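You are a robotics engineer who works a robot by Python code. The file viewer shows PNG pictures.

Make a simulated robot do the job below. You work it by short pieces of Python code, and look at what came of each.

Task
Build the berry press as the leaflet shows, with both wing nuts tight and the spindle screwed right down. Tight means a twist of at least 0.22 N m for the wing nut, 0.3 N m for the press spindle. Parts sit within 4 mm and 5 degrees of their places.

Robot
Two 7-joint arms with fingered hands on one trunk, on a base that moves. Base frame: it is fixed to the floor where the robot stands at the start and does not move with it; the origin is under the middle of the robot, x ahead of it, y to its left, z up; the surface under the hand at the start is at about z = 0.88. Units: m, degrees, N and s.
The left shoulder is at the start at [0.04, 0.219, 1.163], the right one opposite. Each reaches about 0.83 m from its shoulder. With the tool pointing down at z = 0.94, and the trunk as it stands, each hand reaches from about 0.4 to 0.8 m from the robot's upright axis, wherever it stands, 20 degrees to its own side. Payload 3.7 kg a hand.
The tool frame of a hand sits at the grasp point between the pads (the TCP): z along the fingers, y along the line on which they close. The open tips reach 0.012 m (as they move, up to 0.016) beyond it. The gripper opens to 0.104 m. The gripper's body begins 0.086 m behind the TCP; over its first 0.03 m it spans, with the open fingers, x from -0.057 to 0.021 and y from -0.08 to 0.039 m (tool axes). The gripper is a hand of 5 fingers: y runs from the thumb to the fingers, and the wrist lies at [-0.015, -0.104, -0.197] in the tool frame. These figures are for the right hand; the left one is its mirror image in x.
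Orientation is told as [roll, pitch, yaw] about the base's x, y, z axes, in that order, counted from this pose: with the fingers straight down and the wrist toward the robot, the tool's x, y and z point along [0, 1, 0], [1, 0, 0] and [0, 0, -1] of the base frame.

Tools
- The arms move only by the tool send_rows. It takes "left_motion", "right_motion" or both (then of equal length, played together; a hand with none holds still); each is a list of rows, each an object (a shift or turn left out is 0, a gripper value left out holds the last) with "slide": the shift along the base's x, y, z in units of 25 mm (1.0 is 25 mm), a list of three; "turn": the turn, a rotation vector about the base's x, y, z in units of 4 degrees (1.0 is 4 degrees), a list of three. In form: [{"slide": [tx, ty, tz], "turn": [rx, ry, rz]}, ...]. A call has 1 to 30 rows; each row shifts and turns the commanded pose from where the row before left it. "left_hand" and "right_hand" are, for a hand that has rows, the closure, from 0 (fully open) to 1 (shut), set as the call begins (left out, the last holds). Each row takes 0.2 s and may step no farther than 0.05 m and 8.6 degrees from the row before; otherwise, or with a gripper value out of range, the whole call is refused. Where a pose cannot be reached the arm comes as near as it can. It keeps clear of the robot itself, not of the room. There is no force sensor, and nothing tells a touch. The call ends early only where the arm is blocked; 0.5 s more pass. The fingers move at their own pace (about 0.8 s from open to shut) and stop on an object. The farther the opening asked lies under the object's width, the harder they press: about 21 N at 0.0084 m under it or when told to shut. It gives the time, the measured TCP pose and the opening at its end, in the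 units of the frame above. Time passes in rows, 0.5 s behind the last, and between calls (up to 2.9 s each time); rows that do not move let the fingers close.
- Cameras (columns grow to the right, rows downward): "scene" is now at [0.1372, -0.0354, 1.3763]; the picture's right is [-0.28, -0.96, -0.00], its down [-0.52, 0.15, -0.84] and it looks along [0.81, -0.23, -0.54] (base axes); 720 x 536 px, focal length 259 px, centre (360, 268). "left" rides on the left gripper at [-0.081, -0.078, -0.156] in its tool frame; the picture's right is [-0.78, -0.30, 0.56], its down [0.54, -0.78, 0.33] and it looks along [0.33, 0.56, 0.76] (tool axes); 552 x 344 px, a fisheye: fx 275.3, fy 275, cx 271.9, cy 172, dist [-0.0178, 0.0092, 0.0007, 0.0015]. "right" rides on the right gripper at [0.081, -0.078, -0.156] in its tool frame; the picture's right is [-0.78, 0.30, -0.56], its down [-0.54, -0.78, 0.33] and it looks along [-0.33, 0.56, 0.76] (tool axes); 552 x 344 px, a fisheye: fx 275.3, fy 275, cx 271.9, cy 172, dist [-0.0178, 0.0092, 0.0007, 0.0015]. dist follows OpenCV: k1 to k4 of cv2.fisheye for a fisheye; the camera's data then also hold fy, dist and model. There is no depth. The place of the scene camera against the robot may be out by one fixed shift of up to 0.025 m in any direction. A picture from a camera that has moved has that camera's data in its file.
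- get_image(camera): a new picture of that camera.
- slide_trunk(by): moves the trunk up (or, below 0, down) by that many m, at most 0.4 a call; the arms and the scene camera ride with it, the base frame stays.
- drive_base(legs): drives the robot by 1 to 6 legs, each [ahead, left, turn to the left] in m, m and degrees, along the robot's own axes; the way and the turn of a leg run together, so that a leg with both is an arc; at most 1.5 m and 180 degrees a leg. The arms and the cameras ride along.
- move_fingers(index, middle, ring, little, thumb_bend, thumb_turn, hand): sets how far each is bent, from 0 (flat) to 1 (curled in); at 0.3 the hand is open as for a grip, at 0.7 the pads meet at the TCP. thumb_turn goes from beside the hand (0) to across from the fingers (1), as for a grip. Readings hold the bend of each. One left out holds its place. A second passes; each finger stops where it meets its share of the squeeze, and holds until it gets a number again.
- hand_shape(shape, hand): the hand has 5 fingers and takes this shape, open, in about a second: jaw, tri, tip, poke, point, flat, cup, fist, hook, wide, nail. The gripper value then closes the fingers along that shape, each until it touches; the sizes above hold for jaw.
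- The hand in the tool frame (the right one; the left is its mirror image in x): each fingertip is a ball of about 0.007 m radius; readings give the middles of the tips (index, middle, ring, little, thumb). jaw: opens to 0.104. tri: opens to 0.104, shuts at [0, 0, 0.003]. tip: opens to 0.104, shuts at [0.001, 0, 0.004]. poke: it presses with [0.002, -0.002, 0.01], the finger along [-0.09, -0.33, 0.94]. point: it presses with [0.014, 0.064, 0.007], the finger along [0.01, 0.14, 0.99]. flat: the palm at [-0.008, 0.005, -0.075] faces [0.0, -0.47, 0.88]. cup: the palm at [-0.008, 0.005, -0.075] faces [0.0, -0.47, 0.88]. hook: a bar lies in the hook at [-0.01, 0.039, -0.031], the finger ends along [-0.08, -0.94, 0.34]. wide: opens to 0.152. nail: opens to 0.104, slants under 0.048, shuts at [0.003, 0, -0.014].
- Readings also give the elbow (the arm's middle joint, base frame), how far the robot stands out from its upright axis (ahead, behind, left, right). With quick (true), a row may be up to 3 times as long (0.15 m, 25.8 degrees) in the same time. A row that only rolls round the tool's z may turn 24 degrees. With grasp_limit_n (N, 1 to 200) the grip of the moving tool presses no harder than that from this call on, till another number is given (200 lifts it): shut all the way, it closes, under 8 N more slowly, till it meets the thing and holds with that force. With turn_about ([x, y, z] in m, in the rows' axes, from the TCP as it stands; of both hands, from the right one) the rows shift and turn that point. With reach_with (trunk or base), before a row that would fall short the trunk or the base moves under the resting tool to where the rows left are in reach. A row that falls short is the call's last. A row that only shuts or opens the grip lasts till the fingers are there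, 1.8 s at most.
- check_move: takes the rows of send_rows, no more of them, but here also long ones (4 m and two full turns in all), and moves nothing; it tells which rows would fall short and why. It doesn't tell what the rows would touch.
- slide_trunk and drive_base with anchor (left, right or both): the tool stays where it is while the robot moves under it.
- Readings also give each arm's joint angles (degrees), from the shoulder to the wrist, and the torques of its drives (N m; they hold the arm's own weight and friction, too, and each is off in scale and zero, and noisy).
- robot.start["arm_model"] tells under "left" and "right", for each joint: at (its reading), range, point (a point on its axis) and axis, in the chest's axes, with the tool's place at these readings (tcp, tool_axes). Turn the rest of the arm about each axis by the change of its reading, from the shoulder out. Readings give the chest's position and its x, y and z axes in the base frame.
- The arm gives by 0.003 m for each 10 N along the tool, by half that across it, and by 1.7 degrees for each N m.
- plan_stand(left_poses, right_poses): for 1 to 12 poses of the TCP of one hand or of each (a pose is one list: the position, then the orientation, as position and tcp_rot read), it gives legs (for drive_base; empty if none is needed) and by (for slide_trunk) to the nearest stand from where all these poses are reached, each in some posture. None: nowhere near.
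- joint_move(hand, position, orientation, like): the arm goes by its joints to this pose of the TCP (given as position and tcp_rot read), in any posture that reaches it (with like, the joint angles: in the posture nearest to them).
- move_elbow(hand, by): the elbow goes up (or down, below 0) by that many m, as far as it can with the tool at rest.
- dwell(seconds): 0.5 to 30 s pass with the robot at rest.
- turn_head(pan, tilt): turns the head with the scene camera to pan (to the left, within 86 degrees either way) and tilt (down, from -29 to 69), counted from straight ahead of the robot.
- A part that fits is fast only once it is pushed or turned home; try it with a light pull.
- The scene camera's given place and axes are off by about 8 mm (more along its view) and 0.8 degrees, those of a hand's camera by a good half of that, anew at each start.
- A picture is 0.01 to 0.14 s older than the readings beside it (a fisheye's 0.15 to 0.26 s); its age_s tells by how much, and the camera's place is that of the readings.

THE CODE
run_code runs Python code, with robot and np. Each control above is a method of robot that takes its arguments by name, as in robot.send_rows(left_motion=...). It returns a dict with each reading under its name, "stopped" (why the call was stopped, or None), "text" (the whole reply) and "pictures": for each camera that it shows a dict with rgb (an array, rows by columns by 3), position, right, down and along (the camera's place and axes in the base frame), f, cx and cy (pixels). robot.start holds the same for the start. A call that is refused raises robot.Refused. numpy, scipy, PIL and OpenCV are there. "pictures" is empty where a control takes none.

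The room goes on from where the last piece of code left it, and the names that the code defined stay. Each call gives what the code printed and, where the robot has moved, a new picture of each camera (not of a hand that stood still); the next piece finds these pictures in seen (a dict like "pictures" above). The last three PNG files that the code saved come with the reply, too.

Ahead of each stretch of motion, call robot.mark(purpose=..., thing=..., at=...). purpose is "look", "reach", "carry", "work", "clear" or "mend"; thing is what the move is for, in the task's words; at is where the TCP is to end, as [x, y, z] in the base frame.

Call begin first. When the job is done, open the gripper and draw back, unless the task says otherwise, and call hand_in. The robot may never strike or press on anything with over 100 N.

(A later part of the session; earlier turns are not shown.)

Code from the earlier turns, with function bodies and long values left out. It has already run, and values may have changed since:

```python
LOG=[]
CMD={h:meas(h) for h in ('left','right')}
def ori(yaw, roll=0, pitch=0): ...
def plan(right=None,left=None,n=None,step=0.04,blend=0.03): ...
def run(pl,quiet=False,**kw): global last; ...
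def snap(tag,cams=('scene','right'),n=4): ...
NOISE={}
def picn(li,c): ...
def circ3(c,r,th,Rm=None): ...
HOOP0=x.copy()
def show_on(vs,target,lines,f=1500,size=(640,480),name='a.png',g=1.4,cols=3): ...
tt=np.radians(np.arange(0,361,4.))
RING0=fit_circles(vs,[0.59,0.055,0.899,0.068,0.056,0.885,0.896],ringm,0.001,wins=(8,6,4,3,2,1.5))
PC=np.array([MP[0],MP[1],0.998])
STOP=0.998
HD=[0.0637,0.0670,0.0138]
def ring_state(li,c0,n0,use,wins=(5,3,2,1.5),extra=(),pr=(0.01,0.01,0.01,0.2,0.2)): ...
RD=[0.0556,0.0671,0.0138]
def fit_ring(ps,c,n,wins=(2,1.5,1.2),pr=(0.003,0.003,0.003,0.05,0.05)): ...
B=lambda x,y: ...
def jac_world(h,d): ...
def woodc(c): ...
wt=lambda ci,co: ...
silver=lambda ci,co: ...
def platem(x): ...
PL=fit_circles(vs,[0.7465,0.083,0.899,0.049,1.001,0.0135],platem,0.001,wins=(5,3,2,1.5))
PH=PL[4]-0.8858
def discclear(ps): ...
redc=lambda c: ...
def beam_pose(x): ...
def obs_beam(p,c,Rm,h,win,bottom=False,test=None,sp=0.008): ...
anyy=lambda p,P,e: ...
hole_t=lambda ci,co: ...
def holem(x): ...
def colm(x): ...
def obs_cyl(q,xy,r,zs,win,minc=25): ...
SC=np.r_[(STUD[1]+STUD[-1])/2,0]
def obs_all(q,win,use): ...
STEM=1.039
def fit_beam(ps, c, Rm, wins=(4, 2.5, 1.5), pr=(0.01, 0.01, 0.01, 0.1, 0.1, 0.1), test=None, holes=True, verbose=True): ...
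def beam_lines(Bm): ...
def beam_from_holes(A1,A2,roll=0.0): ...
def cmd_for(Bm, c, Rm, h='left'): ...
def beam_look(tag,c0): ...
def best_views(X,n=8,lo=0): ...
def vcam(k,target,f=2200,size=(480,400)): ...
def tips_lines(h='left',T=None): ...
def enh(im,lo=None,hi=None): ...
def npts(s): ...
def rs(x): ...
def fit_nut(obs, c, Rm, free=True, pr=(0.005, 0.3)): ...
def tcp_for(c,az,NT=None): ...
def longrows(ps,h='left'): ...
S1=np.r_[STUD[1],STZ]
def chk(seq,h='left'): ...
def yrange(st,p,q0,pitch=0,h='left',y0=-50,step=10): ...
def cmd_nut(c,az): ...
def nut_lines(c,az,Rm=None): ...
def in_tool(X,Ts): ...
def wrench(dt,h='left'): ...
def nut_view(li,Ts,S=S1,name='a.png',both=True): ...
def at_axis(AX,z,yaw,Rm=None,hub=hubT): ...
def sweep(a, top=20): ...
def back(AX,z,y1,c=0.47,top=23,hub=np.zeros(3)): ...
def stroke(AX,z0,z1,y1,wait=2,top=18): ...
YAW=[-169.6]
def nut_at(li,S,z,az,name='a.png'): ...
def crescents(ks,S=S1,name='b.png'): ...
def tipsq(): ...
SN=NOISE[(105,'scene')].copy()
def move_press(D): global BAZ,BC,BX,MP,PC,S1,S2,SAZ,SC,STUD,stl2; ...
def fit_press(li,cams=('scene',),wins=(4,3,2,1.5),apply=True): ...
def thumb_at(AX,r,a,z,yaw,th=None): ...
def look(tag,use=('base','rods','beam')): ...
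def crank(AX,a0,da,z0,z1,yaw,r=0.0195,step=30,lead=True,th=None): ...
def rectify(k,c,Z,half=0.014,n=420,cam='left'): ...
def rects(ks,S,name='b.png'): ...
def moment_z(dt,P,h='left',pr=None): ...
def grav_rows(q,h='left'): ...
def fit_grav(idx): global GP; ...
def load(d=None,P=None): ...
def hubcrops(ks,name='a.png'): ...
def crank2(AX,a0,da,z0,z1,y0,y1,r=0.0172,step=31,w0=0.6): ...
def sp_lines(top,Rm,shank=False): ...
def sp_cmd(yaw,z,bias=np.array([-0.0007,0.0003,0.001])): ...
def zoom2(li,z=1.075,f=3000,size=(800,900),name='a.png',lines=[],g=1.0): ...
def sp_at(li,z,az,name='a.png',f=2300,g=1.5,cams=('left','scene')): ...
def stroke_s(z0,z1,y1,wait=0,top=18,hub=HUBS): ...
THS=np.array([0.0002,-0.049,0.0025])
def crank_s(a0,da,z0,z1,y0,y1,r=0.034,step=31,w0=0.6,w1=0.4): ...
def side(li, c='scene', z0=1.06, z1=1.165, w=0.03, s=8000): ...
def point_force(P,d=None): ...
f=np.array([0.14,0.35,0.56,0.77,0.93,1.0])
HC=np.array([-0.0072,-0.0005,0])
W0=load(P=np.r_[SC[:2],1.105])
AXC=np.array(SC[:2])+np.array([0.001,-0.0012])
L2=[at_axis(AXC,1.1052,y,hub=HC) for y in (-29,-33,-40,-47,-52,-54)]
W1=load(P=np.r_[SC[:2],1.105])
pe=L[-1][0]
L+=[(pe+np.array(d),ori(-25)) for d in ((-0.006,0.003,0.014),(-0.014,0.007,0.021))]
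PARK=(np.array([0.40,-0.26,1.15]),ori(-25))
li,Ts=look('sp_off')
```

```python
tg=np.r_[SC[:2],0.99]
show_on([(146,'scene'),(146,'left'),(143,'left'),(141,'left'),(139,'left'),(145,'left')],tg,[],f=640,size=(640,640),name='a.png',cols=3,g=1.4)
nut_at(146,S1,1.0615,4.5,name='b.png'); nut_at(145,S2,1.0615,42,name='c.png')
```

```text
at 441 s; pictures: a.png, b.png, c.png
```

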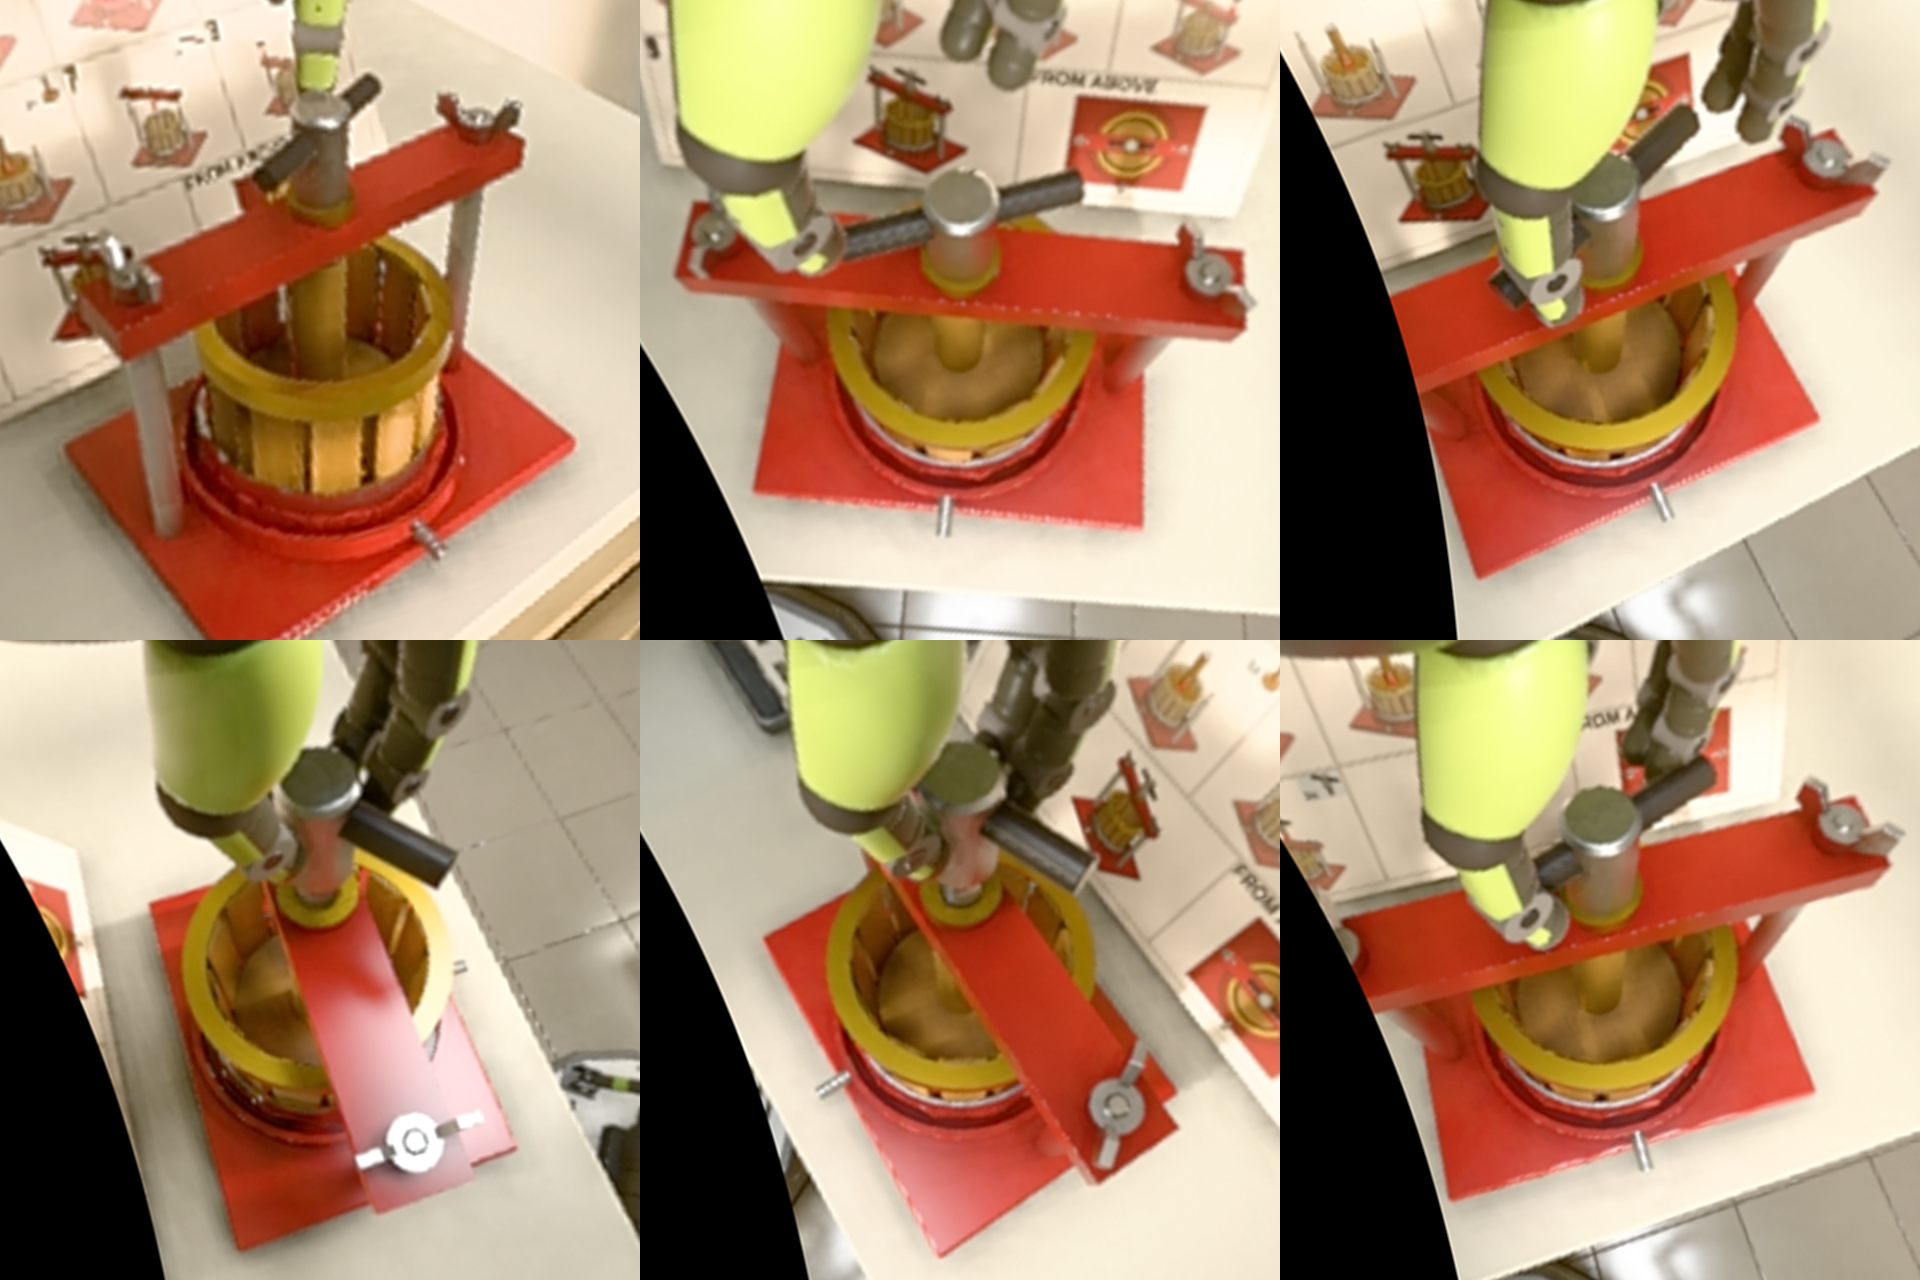

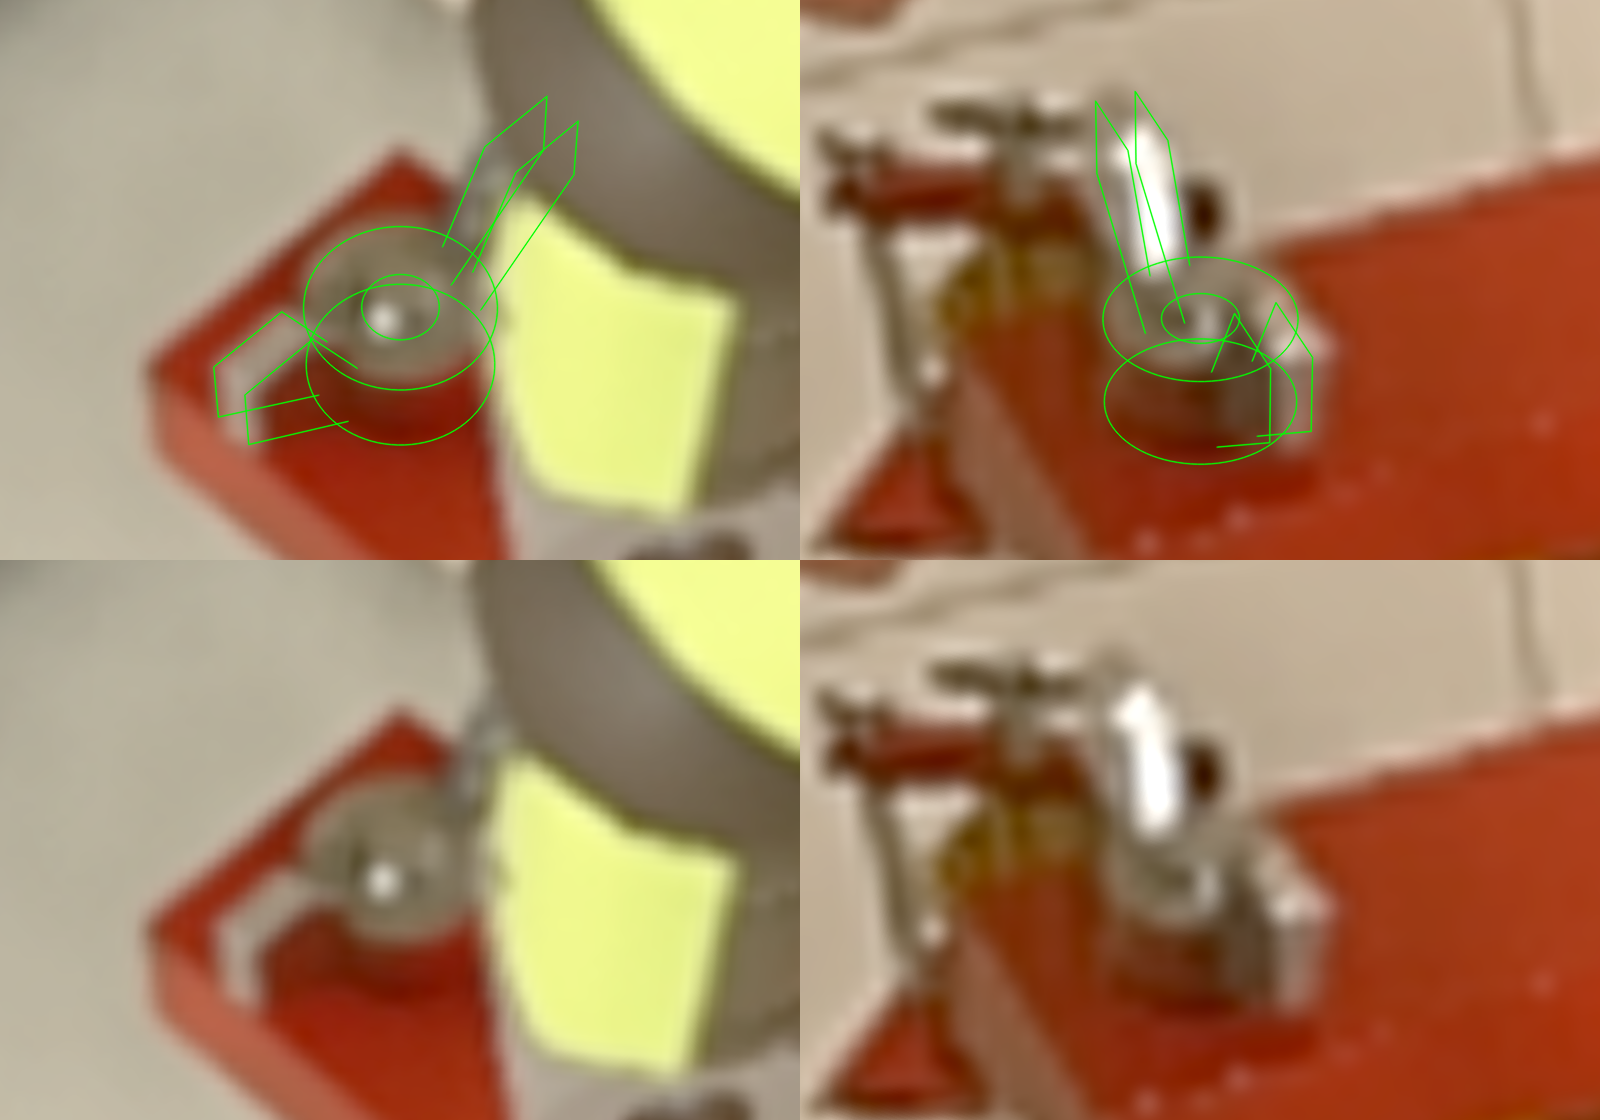

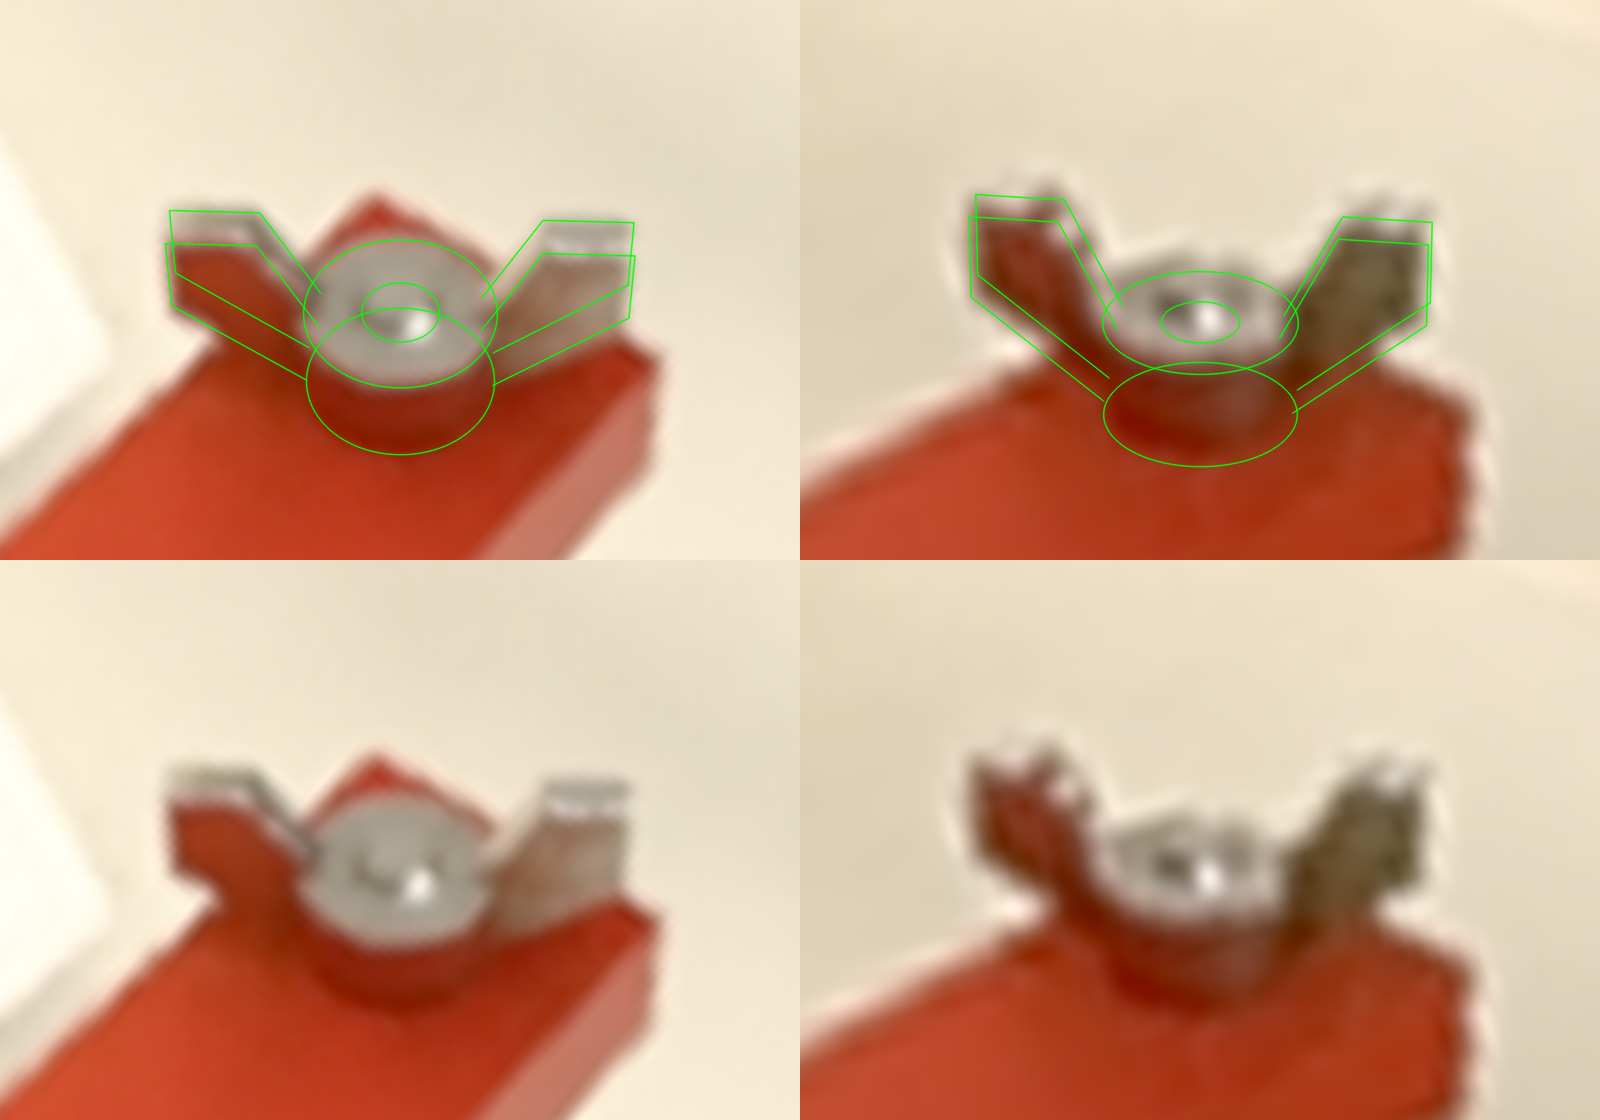

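```python
print([(i,LOG[i].get('tag') if isinstance(LOG[i],dict) else LOG[i][0]) for i in range(108,147)])
print(PC,RD)
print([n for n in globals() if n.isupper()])
```

```text
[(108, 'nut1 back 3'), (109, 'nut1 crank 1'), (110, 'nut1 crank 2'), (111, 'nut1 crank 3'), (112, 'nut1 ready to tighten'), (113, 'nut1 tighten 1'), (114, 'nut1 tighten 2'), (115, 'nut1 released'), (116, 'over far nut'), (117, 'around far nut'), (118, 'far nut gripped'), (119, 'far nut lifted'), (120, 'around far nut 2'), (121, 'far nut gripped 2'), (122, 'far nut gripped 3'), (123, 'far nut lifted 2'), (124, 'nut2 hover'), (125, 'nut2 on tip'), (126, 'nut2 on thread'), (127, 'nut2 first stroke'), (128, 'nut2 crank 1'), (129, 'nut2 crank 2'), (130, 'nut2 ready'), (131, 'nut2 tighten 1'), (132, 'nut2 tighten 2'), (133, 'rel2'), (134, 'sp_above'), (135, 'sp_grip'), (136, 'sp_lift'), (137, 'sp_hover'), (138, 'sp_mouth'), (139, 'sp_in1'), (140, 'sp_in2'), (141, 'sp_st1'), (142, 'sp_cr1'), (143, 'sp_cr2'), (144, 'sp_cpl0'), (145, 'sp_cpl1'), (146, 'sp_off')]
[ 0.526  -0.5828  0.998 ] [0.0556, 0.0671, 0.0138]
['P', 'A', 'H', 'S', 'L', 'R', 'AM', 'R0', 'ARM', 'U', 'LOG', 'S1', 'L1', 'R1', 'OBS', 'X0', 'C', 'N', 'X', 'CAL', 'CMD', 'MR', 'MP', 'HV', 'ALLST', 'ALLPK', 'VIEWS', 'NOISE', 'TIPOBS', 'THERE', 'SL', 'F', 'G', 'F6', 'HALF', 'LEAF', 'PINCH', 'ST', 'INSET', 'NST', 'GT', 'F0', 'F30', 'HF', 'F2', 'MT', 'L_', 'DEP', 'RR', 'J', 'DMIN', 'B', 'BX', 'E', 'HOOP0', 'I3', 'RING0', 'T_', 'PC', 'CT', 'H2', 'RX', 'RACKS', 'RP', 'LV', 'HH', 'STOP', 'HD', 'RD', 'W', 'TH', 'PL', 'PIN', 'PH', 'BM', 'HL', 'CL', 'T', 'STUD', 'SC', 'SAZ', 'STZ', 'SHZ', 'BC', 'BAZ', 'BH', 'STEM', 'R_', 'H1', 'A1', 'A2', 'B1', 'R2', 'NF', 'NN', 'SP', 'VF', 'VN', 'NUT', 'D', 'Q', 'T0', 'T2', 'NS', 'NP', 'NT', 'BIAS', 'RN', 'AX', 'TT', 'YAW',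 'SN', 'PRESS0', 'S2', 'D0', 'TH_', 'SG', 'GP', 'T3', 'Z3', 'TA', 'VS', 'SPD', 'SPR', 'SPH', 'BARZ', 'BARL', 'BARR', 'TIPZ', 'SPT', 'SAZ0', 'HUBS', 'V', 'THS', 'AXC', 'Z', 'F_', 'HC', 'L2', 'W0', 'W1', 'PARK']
at 441 s; pictures: none, as the robot has not moved
```

```python
Tn=np.r_[S1[:2],1.076]; c=np.r_[S1[:2],1.0615]
show_on([(115,'left'),(141,'left'),(115,'scene'),(146,'scene')],Tn,nut_lines(c,4.5),f=3000,size=(480,480),name='b.png',cols=4,g=1.3)
ps=[picn(146,'scene'),picn(146,'left'),picn(145,'left'),picn(143,'left')]
RG=fit_ring(ps,np.r_[PC[:2],1.0],np.array([0,0,1.]),wins=(4,3,2,1.5),pr=(0.01,0.01,0.01,0.1,0.1))
print('STEM',STEM,'HD',HD,'PL',PL if np.size(PL)<12 or isinstance(PL,dict) else np.shape(PL),'STOP',STOP,'PH',PH)
```

```text
top centre - press [ 0.5 -0.7  4.2] tilt [0.3 2.4] n [('to', 10), ('ti', 23), ('bi', 15), ('bo', 22), ('to', 10), ('ti', 35), ('bi', 7), ('bo', 11), ('to', 7), ('ti', 40), ('bi', 9), ('bo', 8), ('to', 4), ('ti', 38), ('bi', 15), ('bo', 11)] med 0.58
STEM 1.039 HD [0.0637, 0.067, 0.0138] PL [0.7422 0.0798 0.8992 0.0505 1.0063 0.0137] STOP 0.998 PH 0.12053161796540623
at 441 s; pictures: b.png
```

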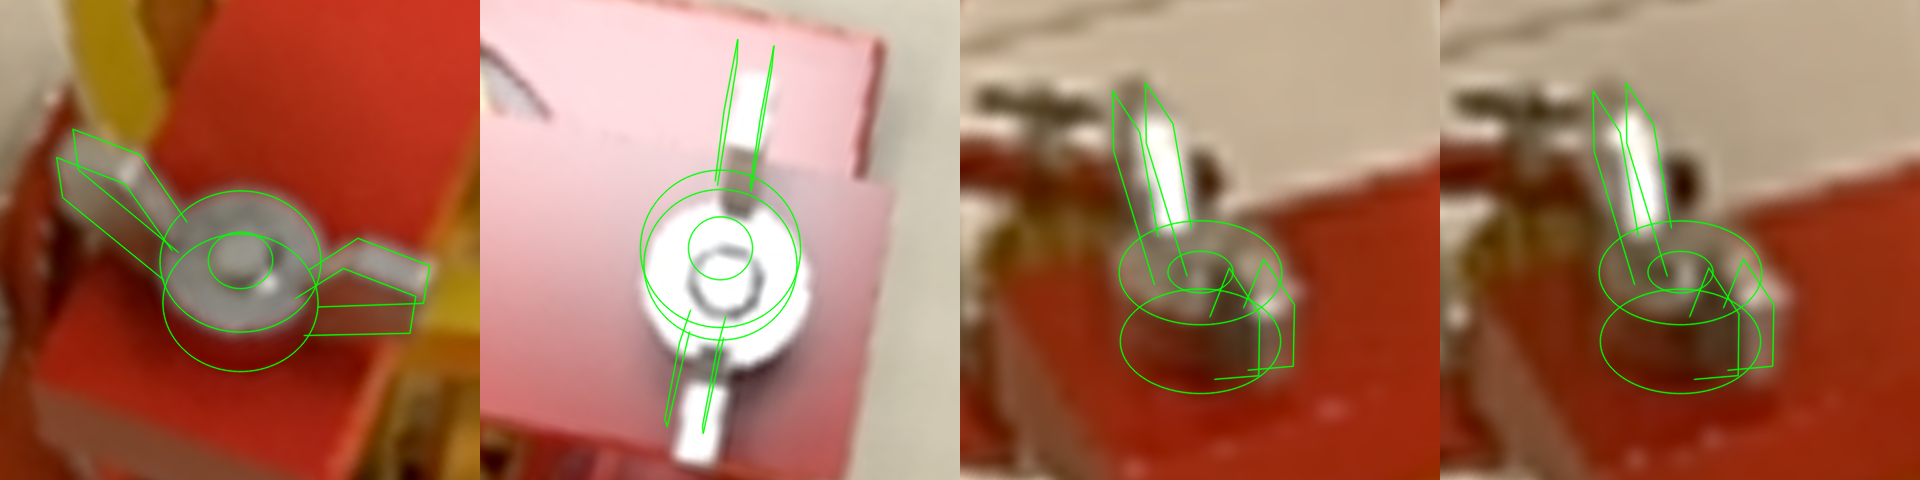

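```python
cc=np.r_[PC[:2],1.002]
lines=[circ3(cc,RD[0],tt)[0],circ3(cc,RD[1],tt)[0],circ3(cc-[0,0,RD[2]],RD[1],tt)[0]]
vs=[(146,'scene'),(146,'left'),(143,'left'),(139,'left')]
show_on(vs,np.r_[PC[:2],0.975],lines,f=1400,size=(900,800),name='a.png',cols=2,g=1.5)
print(RING0 if not isinstance(RING0,np.ndarray) else RING0, HOOP0)
```

```text
[0.5891 0.0548 0.8986 0.0671 0.0556 0.898  0.8978] [ 0.7339 -0.1479  0.8993  0.0654]
at 441 s; pictures: a.png
```

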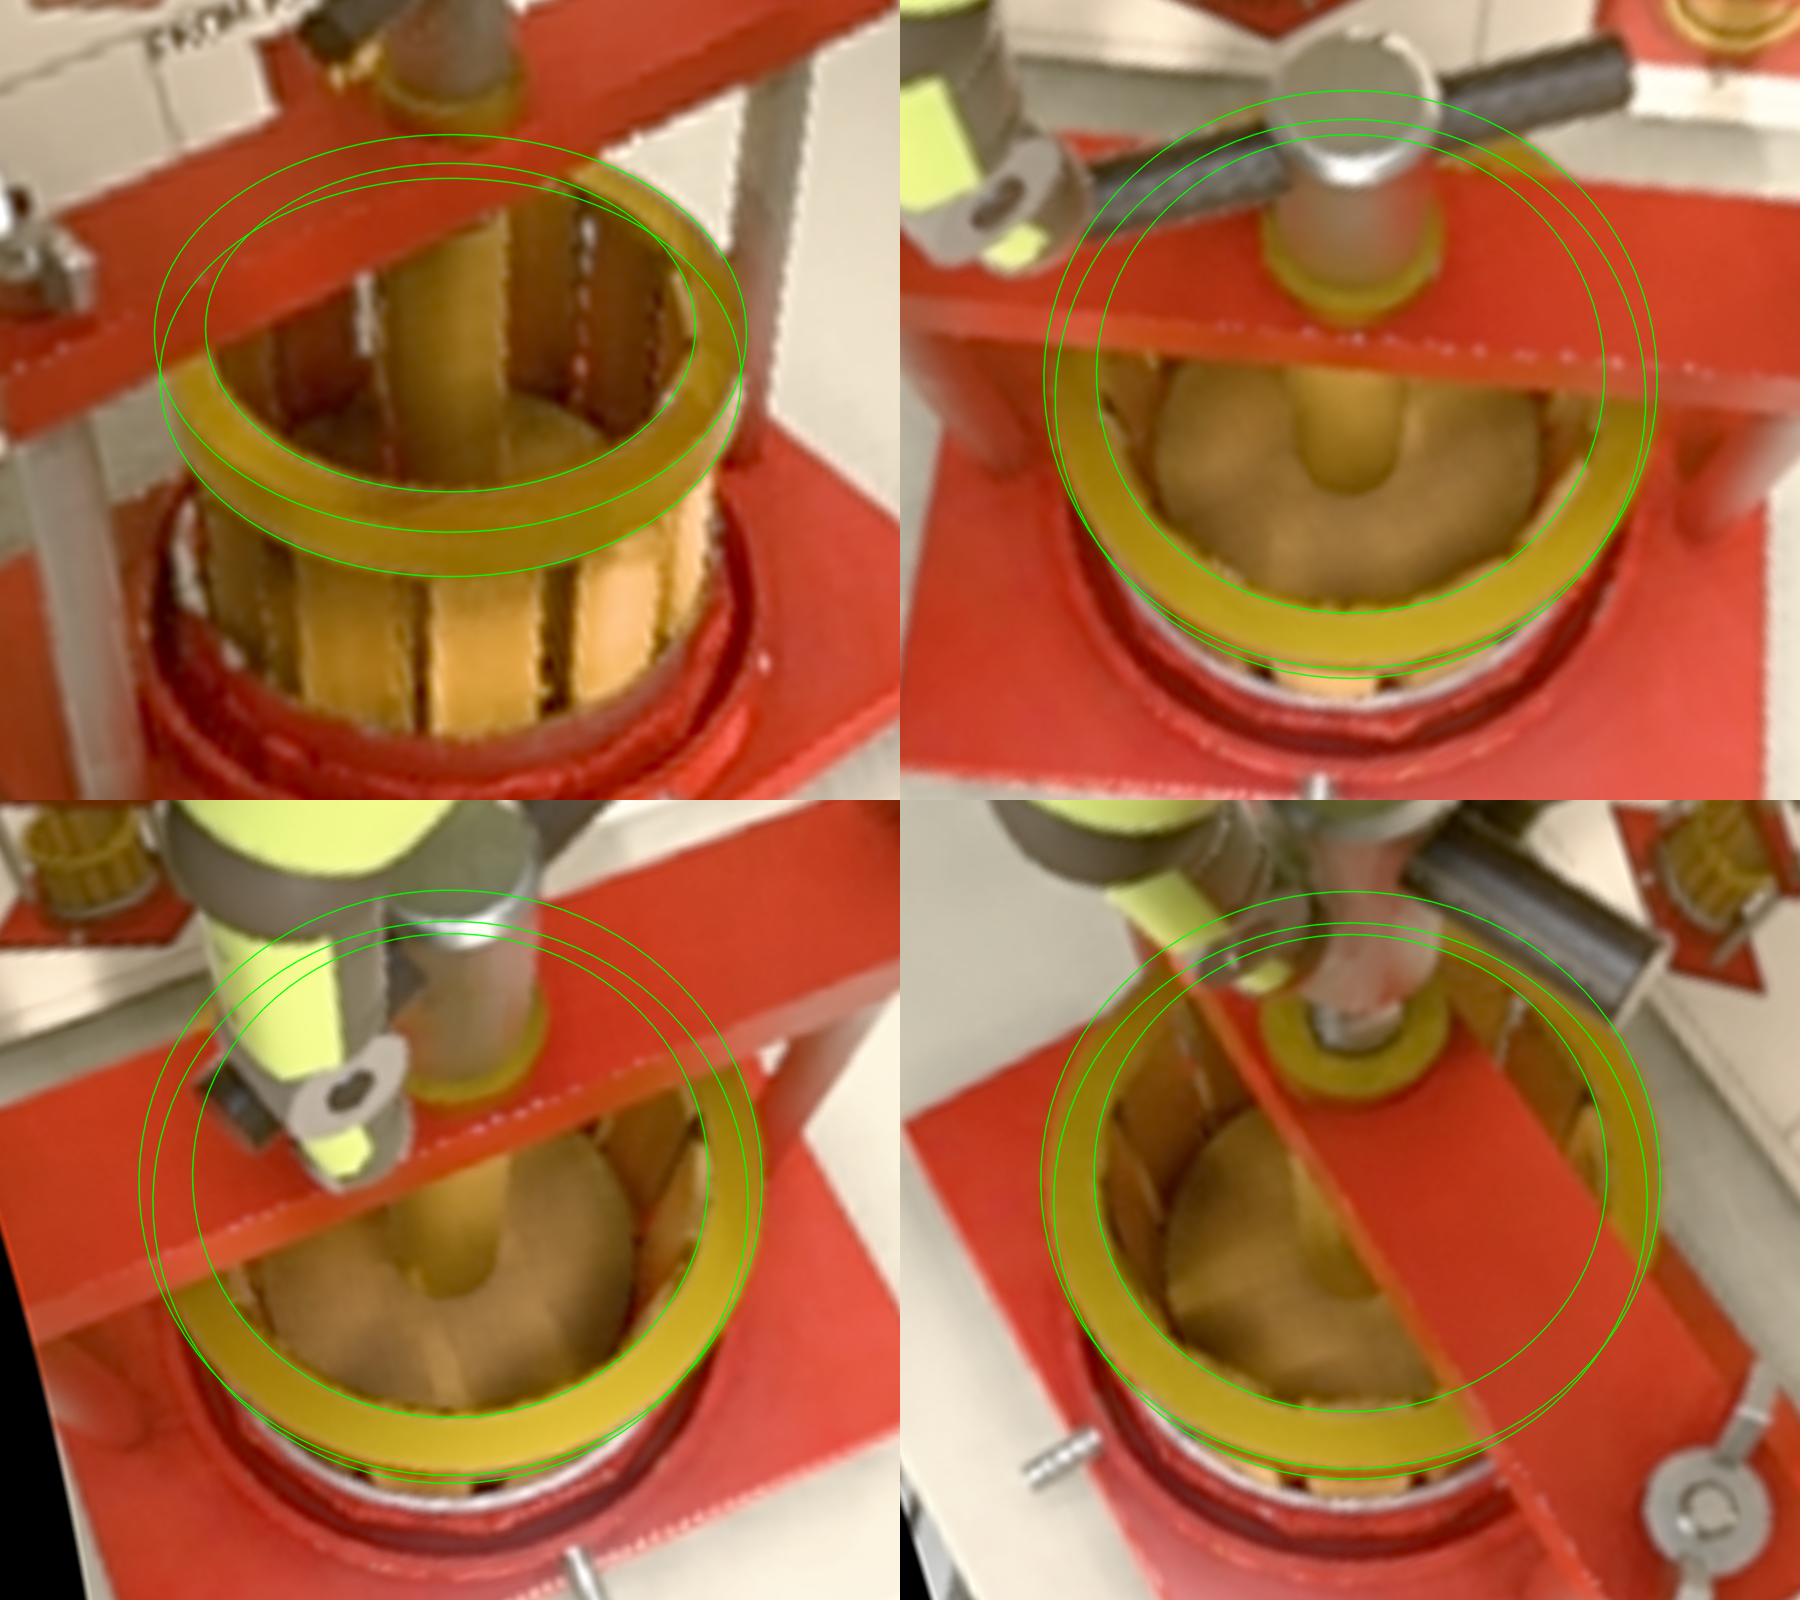

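```python
best=None
for P_ in ([0.44,-0.36,1.17],[0.46,-0.34,1.17],[0.48,-0.32,1.16],[0.50,-0.30,1.16]):
    pl=plan(left=[(np.array(P_),ori(-35))],step=0.04)
    c_=chk(pl['left']); print(P_,len(pl['left']),c_[0][:110])
    if best is None and 'every row' in c_[0]: best=pl
assert best is not None
best['right']=[CMD['right']]*len(best['left'])
robot.mark(purpose='clear',thing='berry press',at=[float(v) for v in best['left'][-1][0]])
r=run(best,left_hand=0.0,right_hand=0.0)
d=snap('final',('scene','left')); li=len(LOG)-1; NOISE[(li,'scene')]=SN
fit_press(li,wins=(3,2,1.5),apply=False)
show_on([(li,'scene')],np.r_[PC[:2],1.0],[],f=900,size=(900,900),name='a.png',cols=1,g=1.4)
```

```text
[0.44, -0.36, 1.17] 8 every row is in reach
[0.46, -0.34, 1.17] 9 every row is in reach
[0.48, -0.32, 1.16] 9 every row is in reach
[0.5, -0.3, 1.16] 9 every row is in reach
left t 443.5 at [ 0.4384 -0.3611  1.1689] rot [-0.1, -0.1, -34.8] meas-cmd mm [-1.6 -1.1 -1.1] deg [-0.1 -0.   0.2] open 0.0974 q [ 151   62 -104  135  103  -87   70]
right t 443.5 at [ 0.1829 -0.8082  1.1256] rot [0.1, 0.0, -55.5] meas-cmd mm [-1.1  1.2  0.8] deg [ 0.1 -0.1 -0.1] open 0.0978 q [ 148   75 -113  133   86  -96   74]
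LOG 147 final
147 press moved mm,deg [-0.07 -0.21  0.11] n 188 med 0.21 S1 [ 0.5156 -0.4837  1.0755] SC [ 0.5265 -0.5831] az 96.27
at 445 s; pictures: scene, right, left, a.png
```

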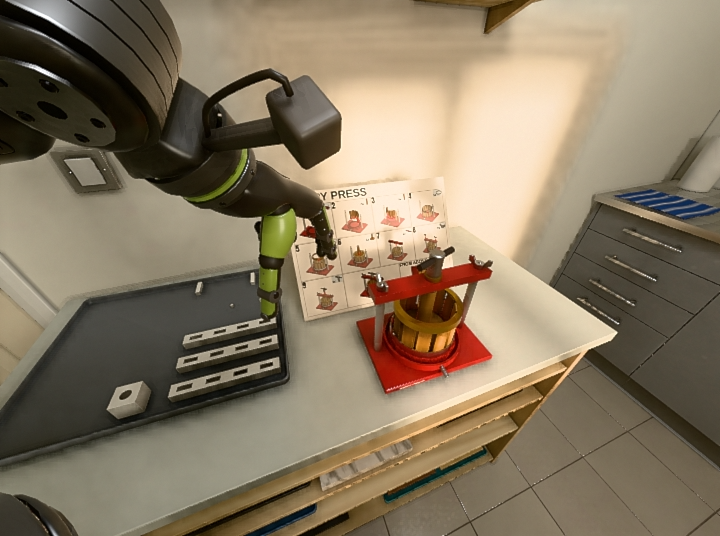

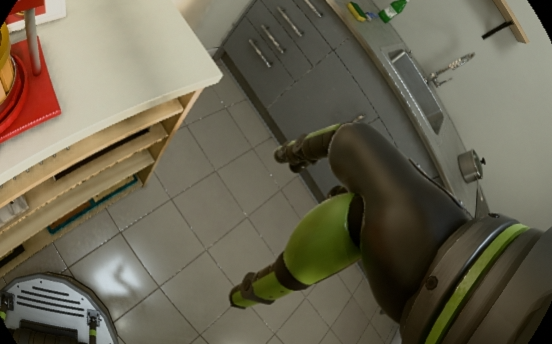

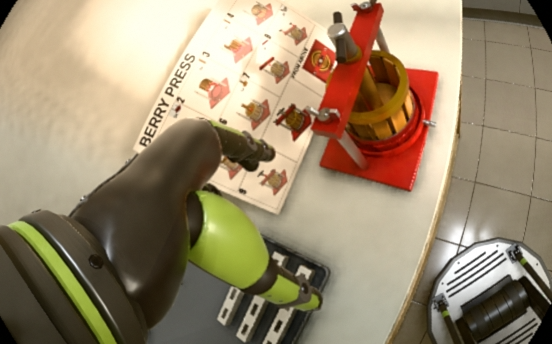

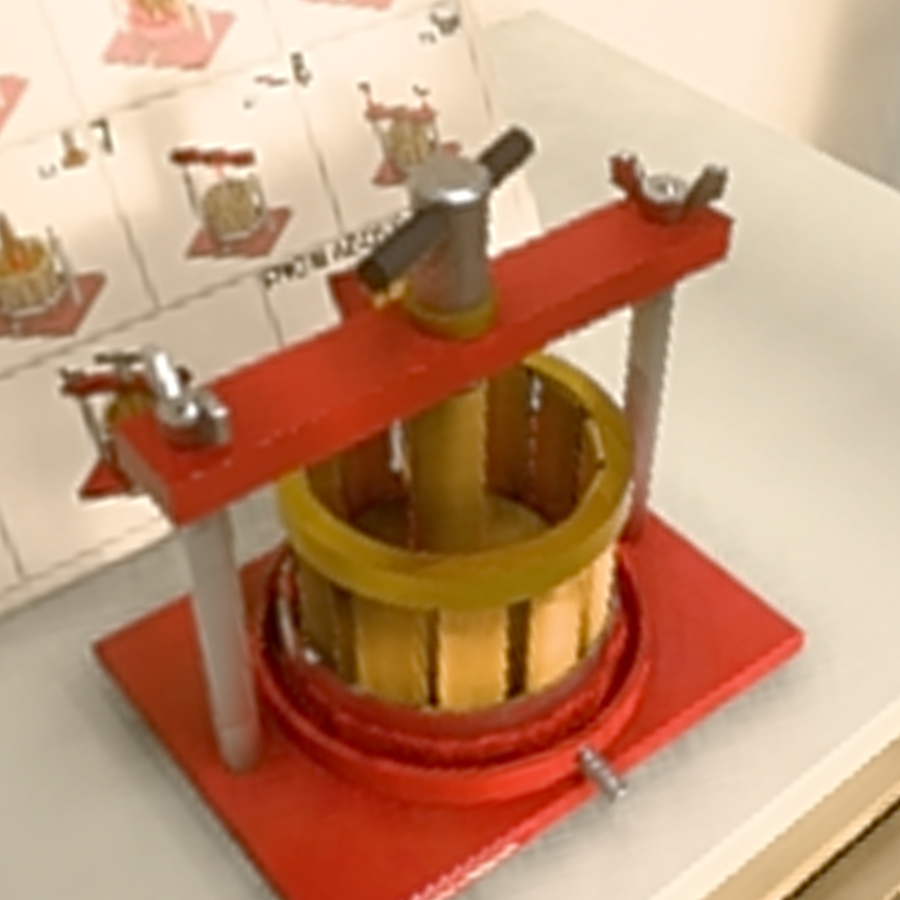

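Request:
hand_in()

```text
Handed in.
```

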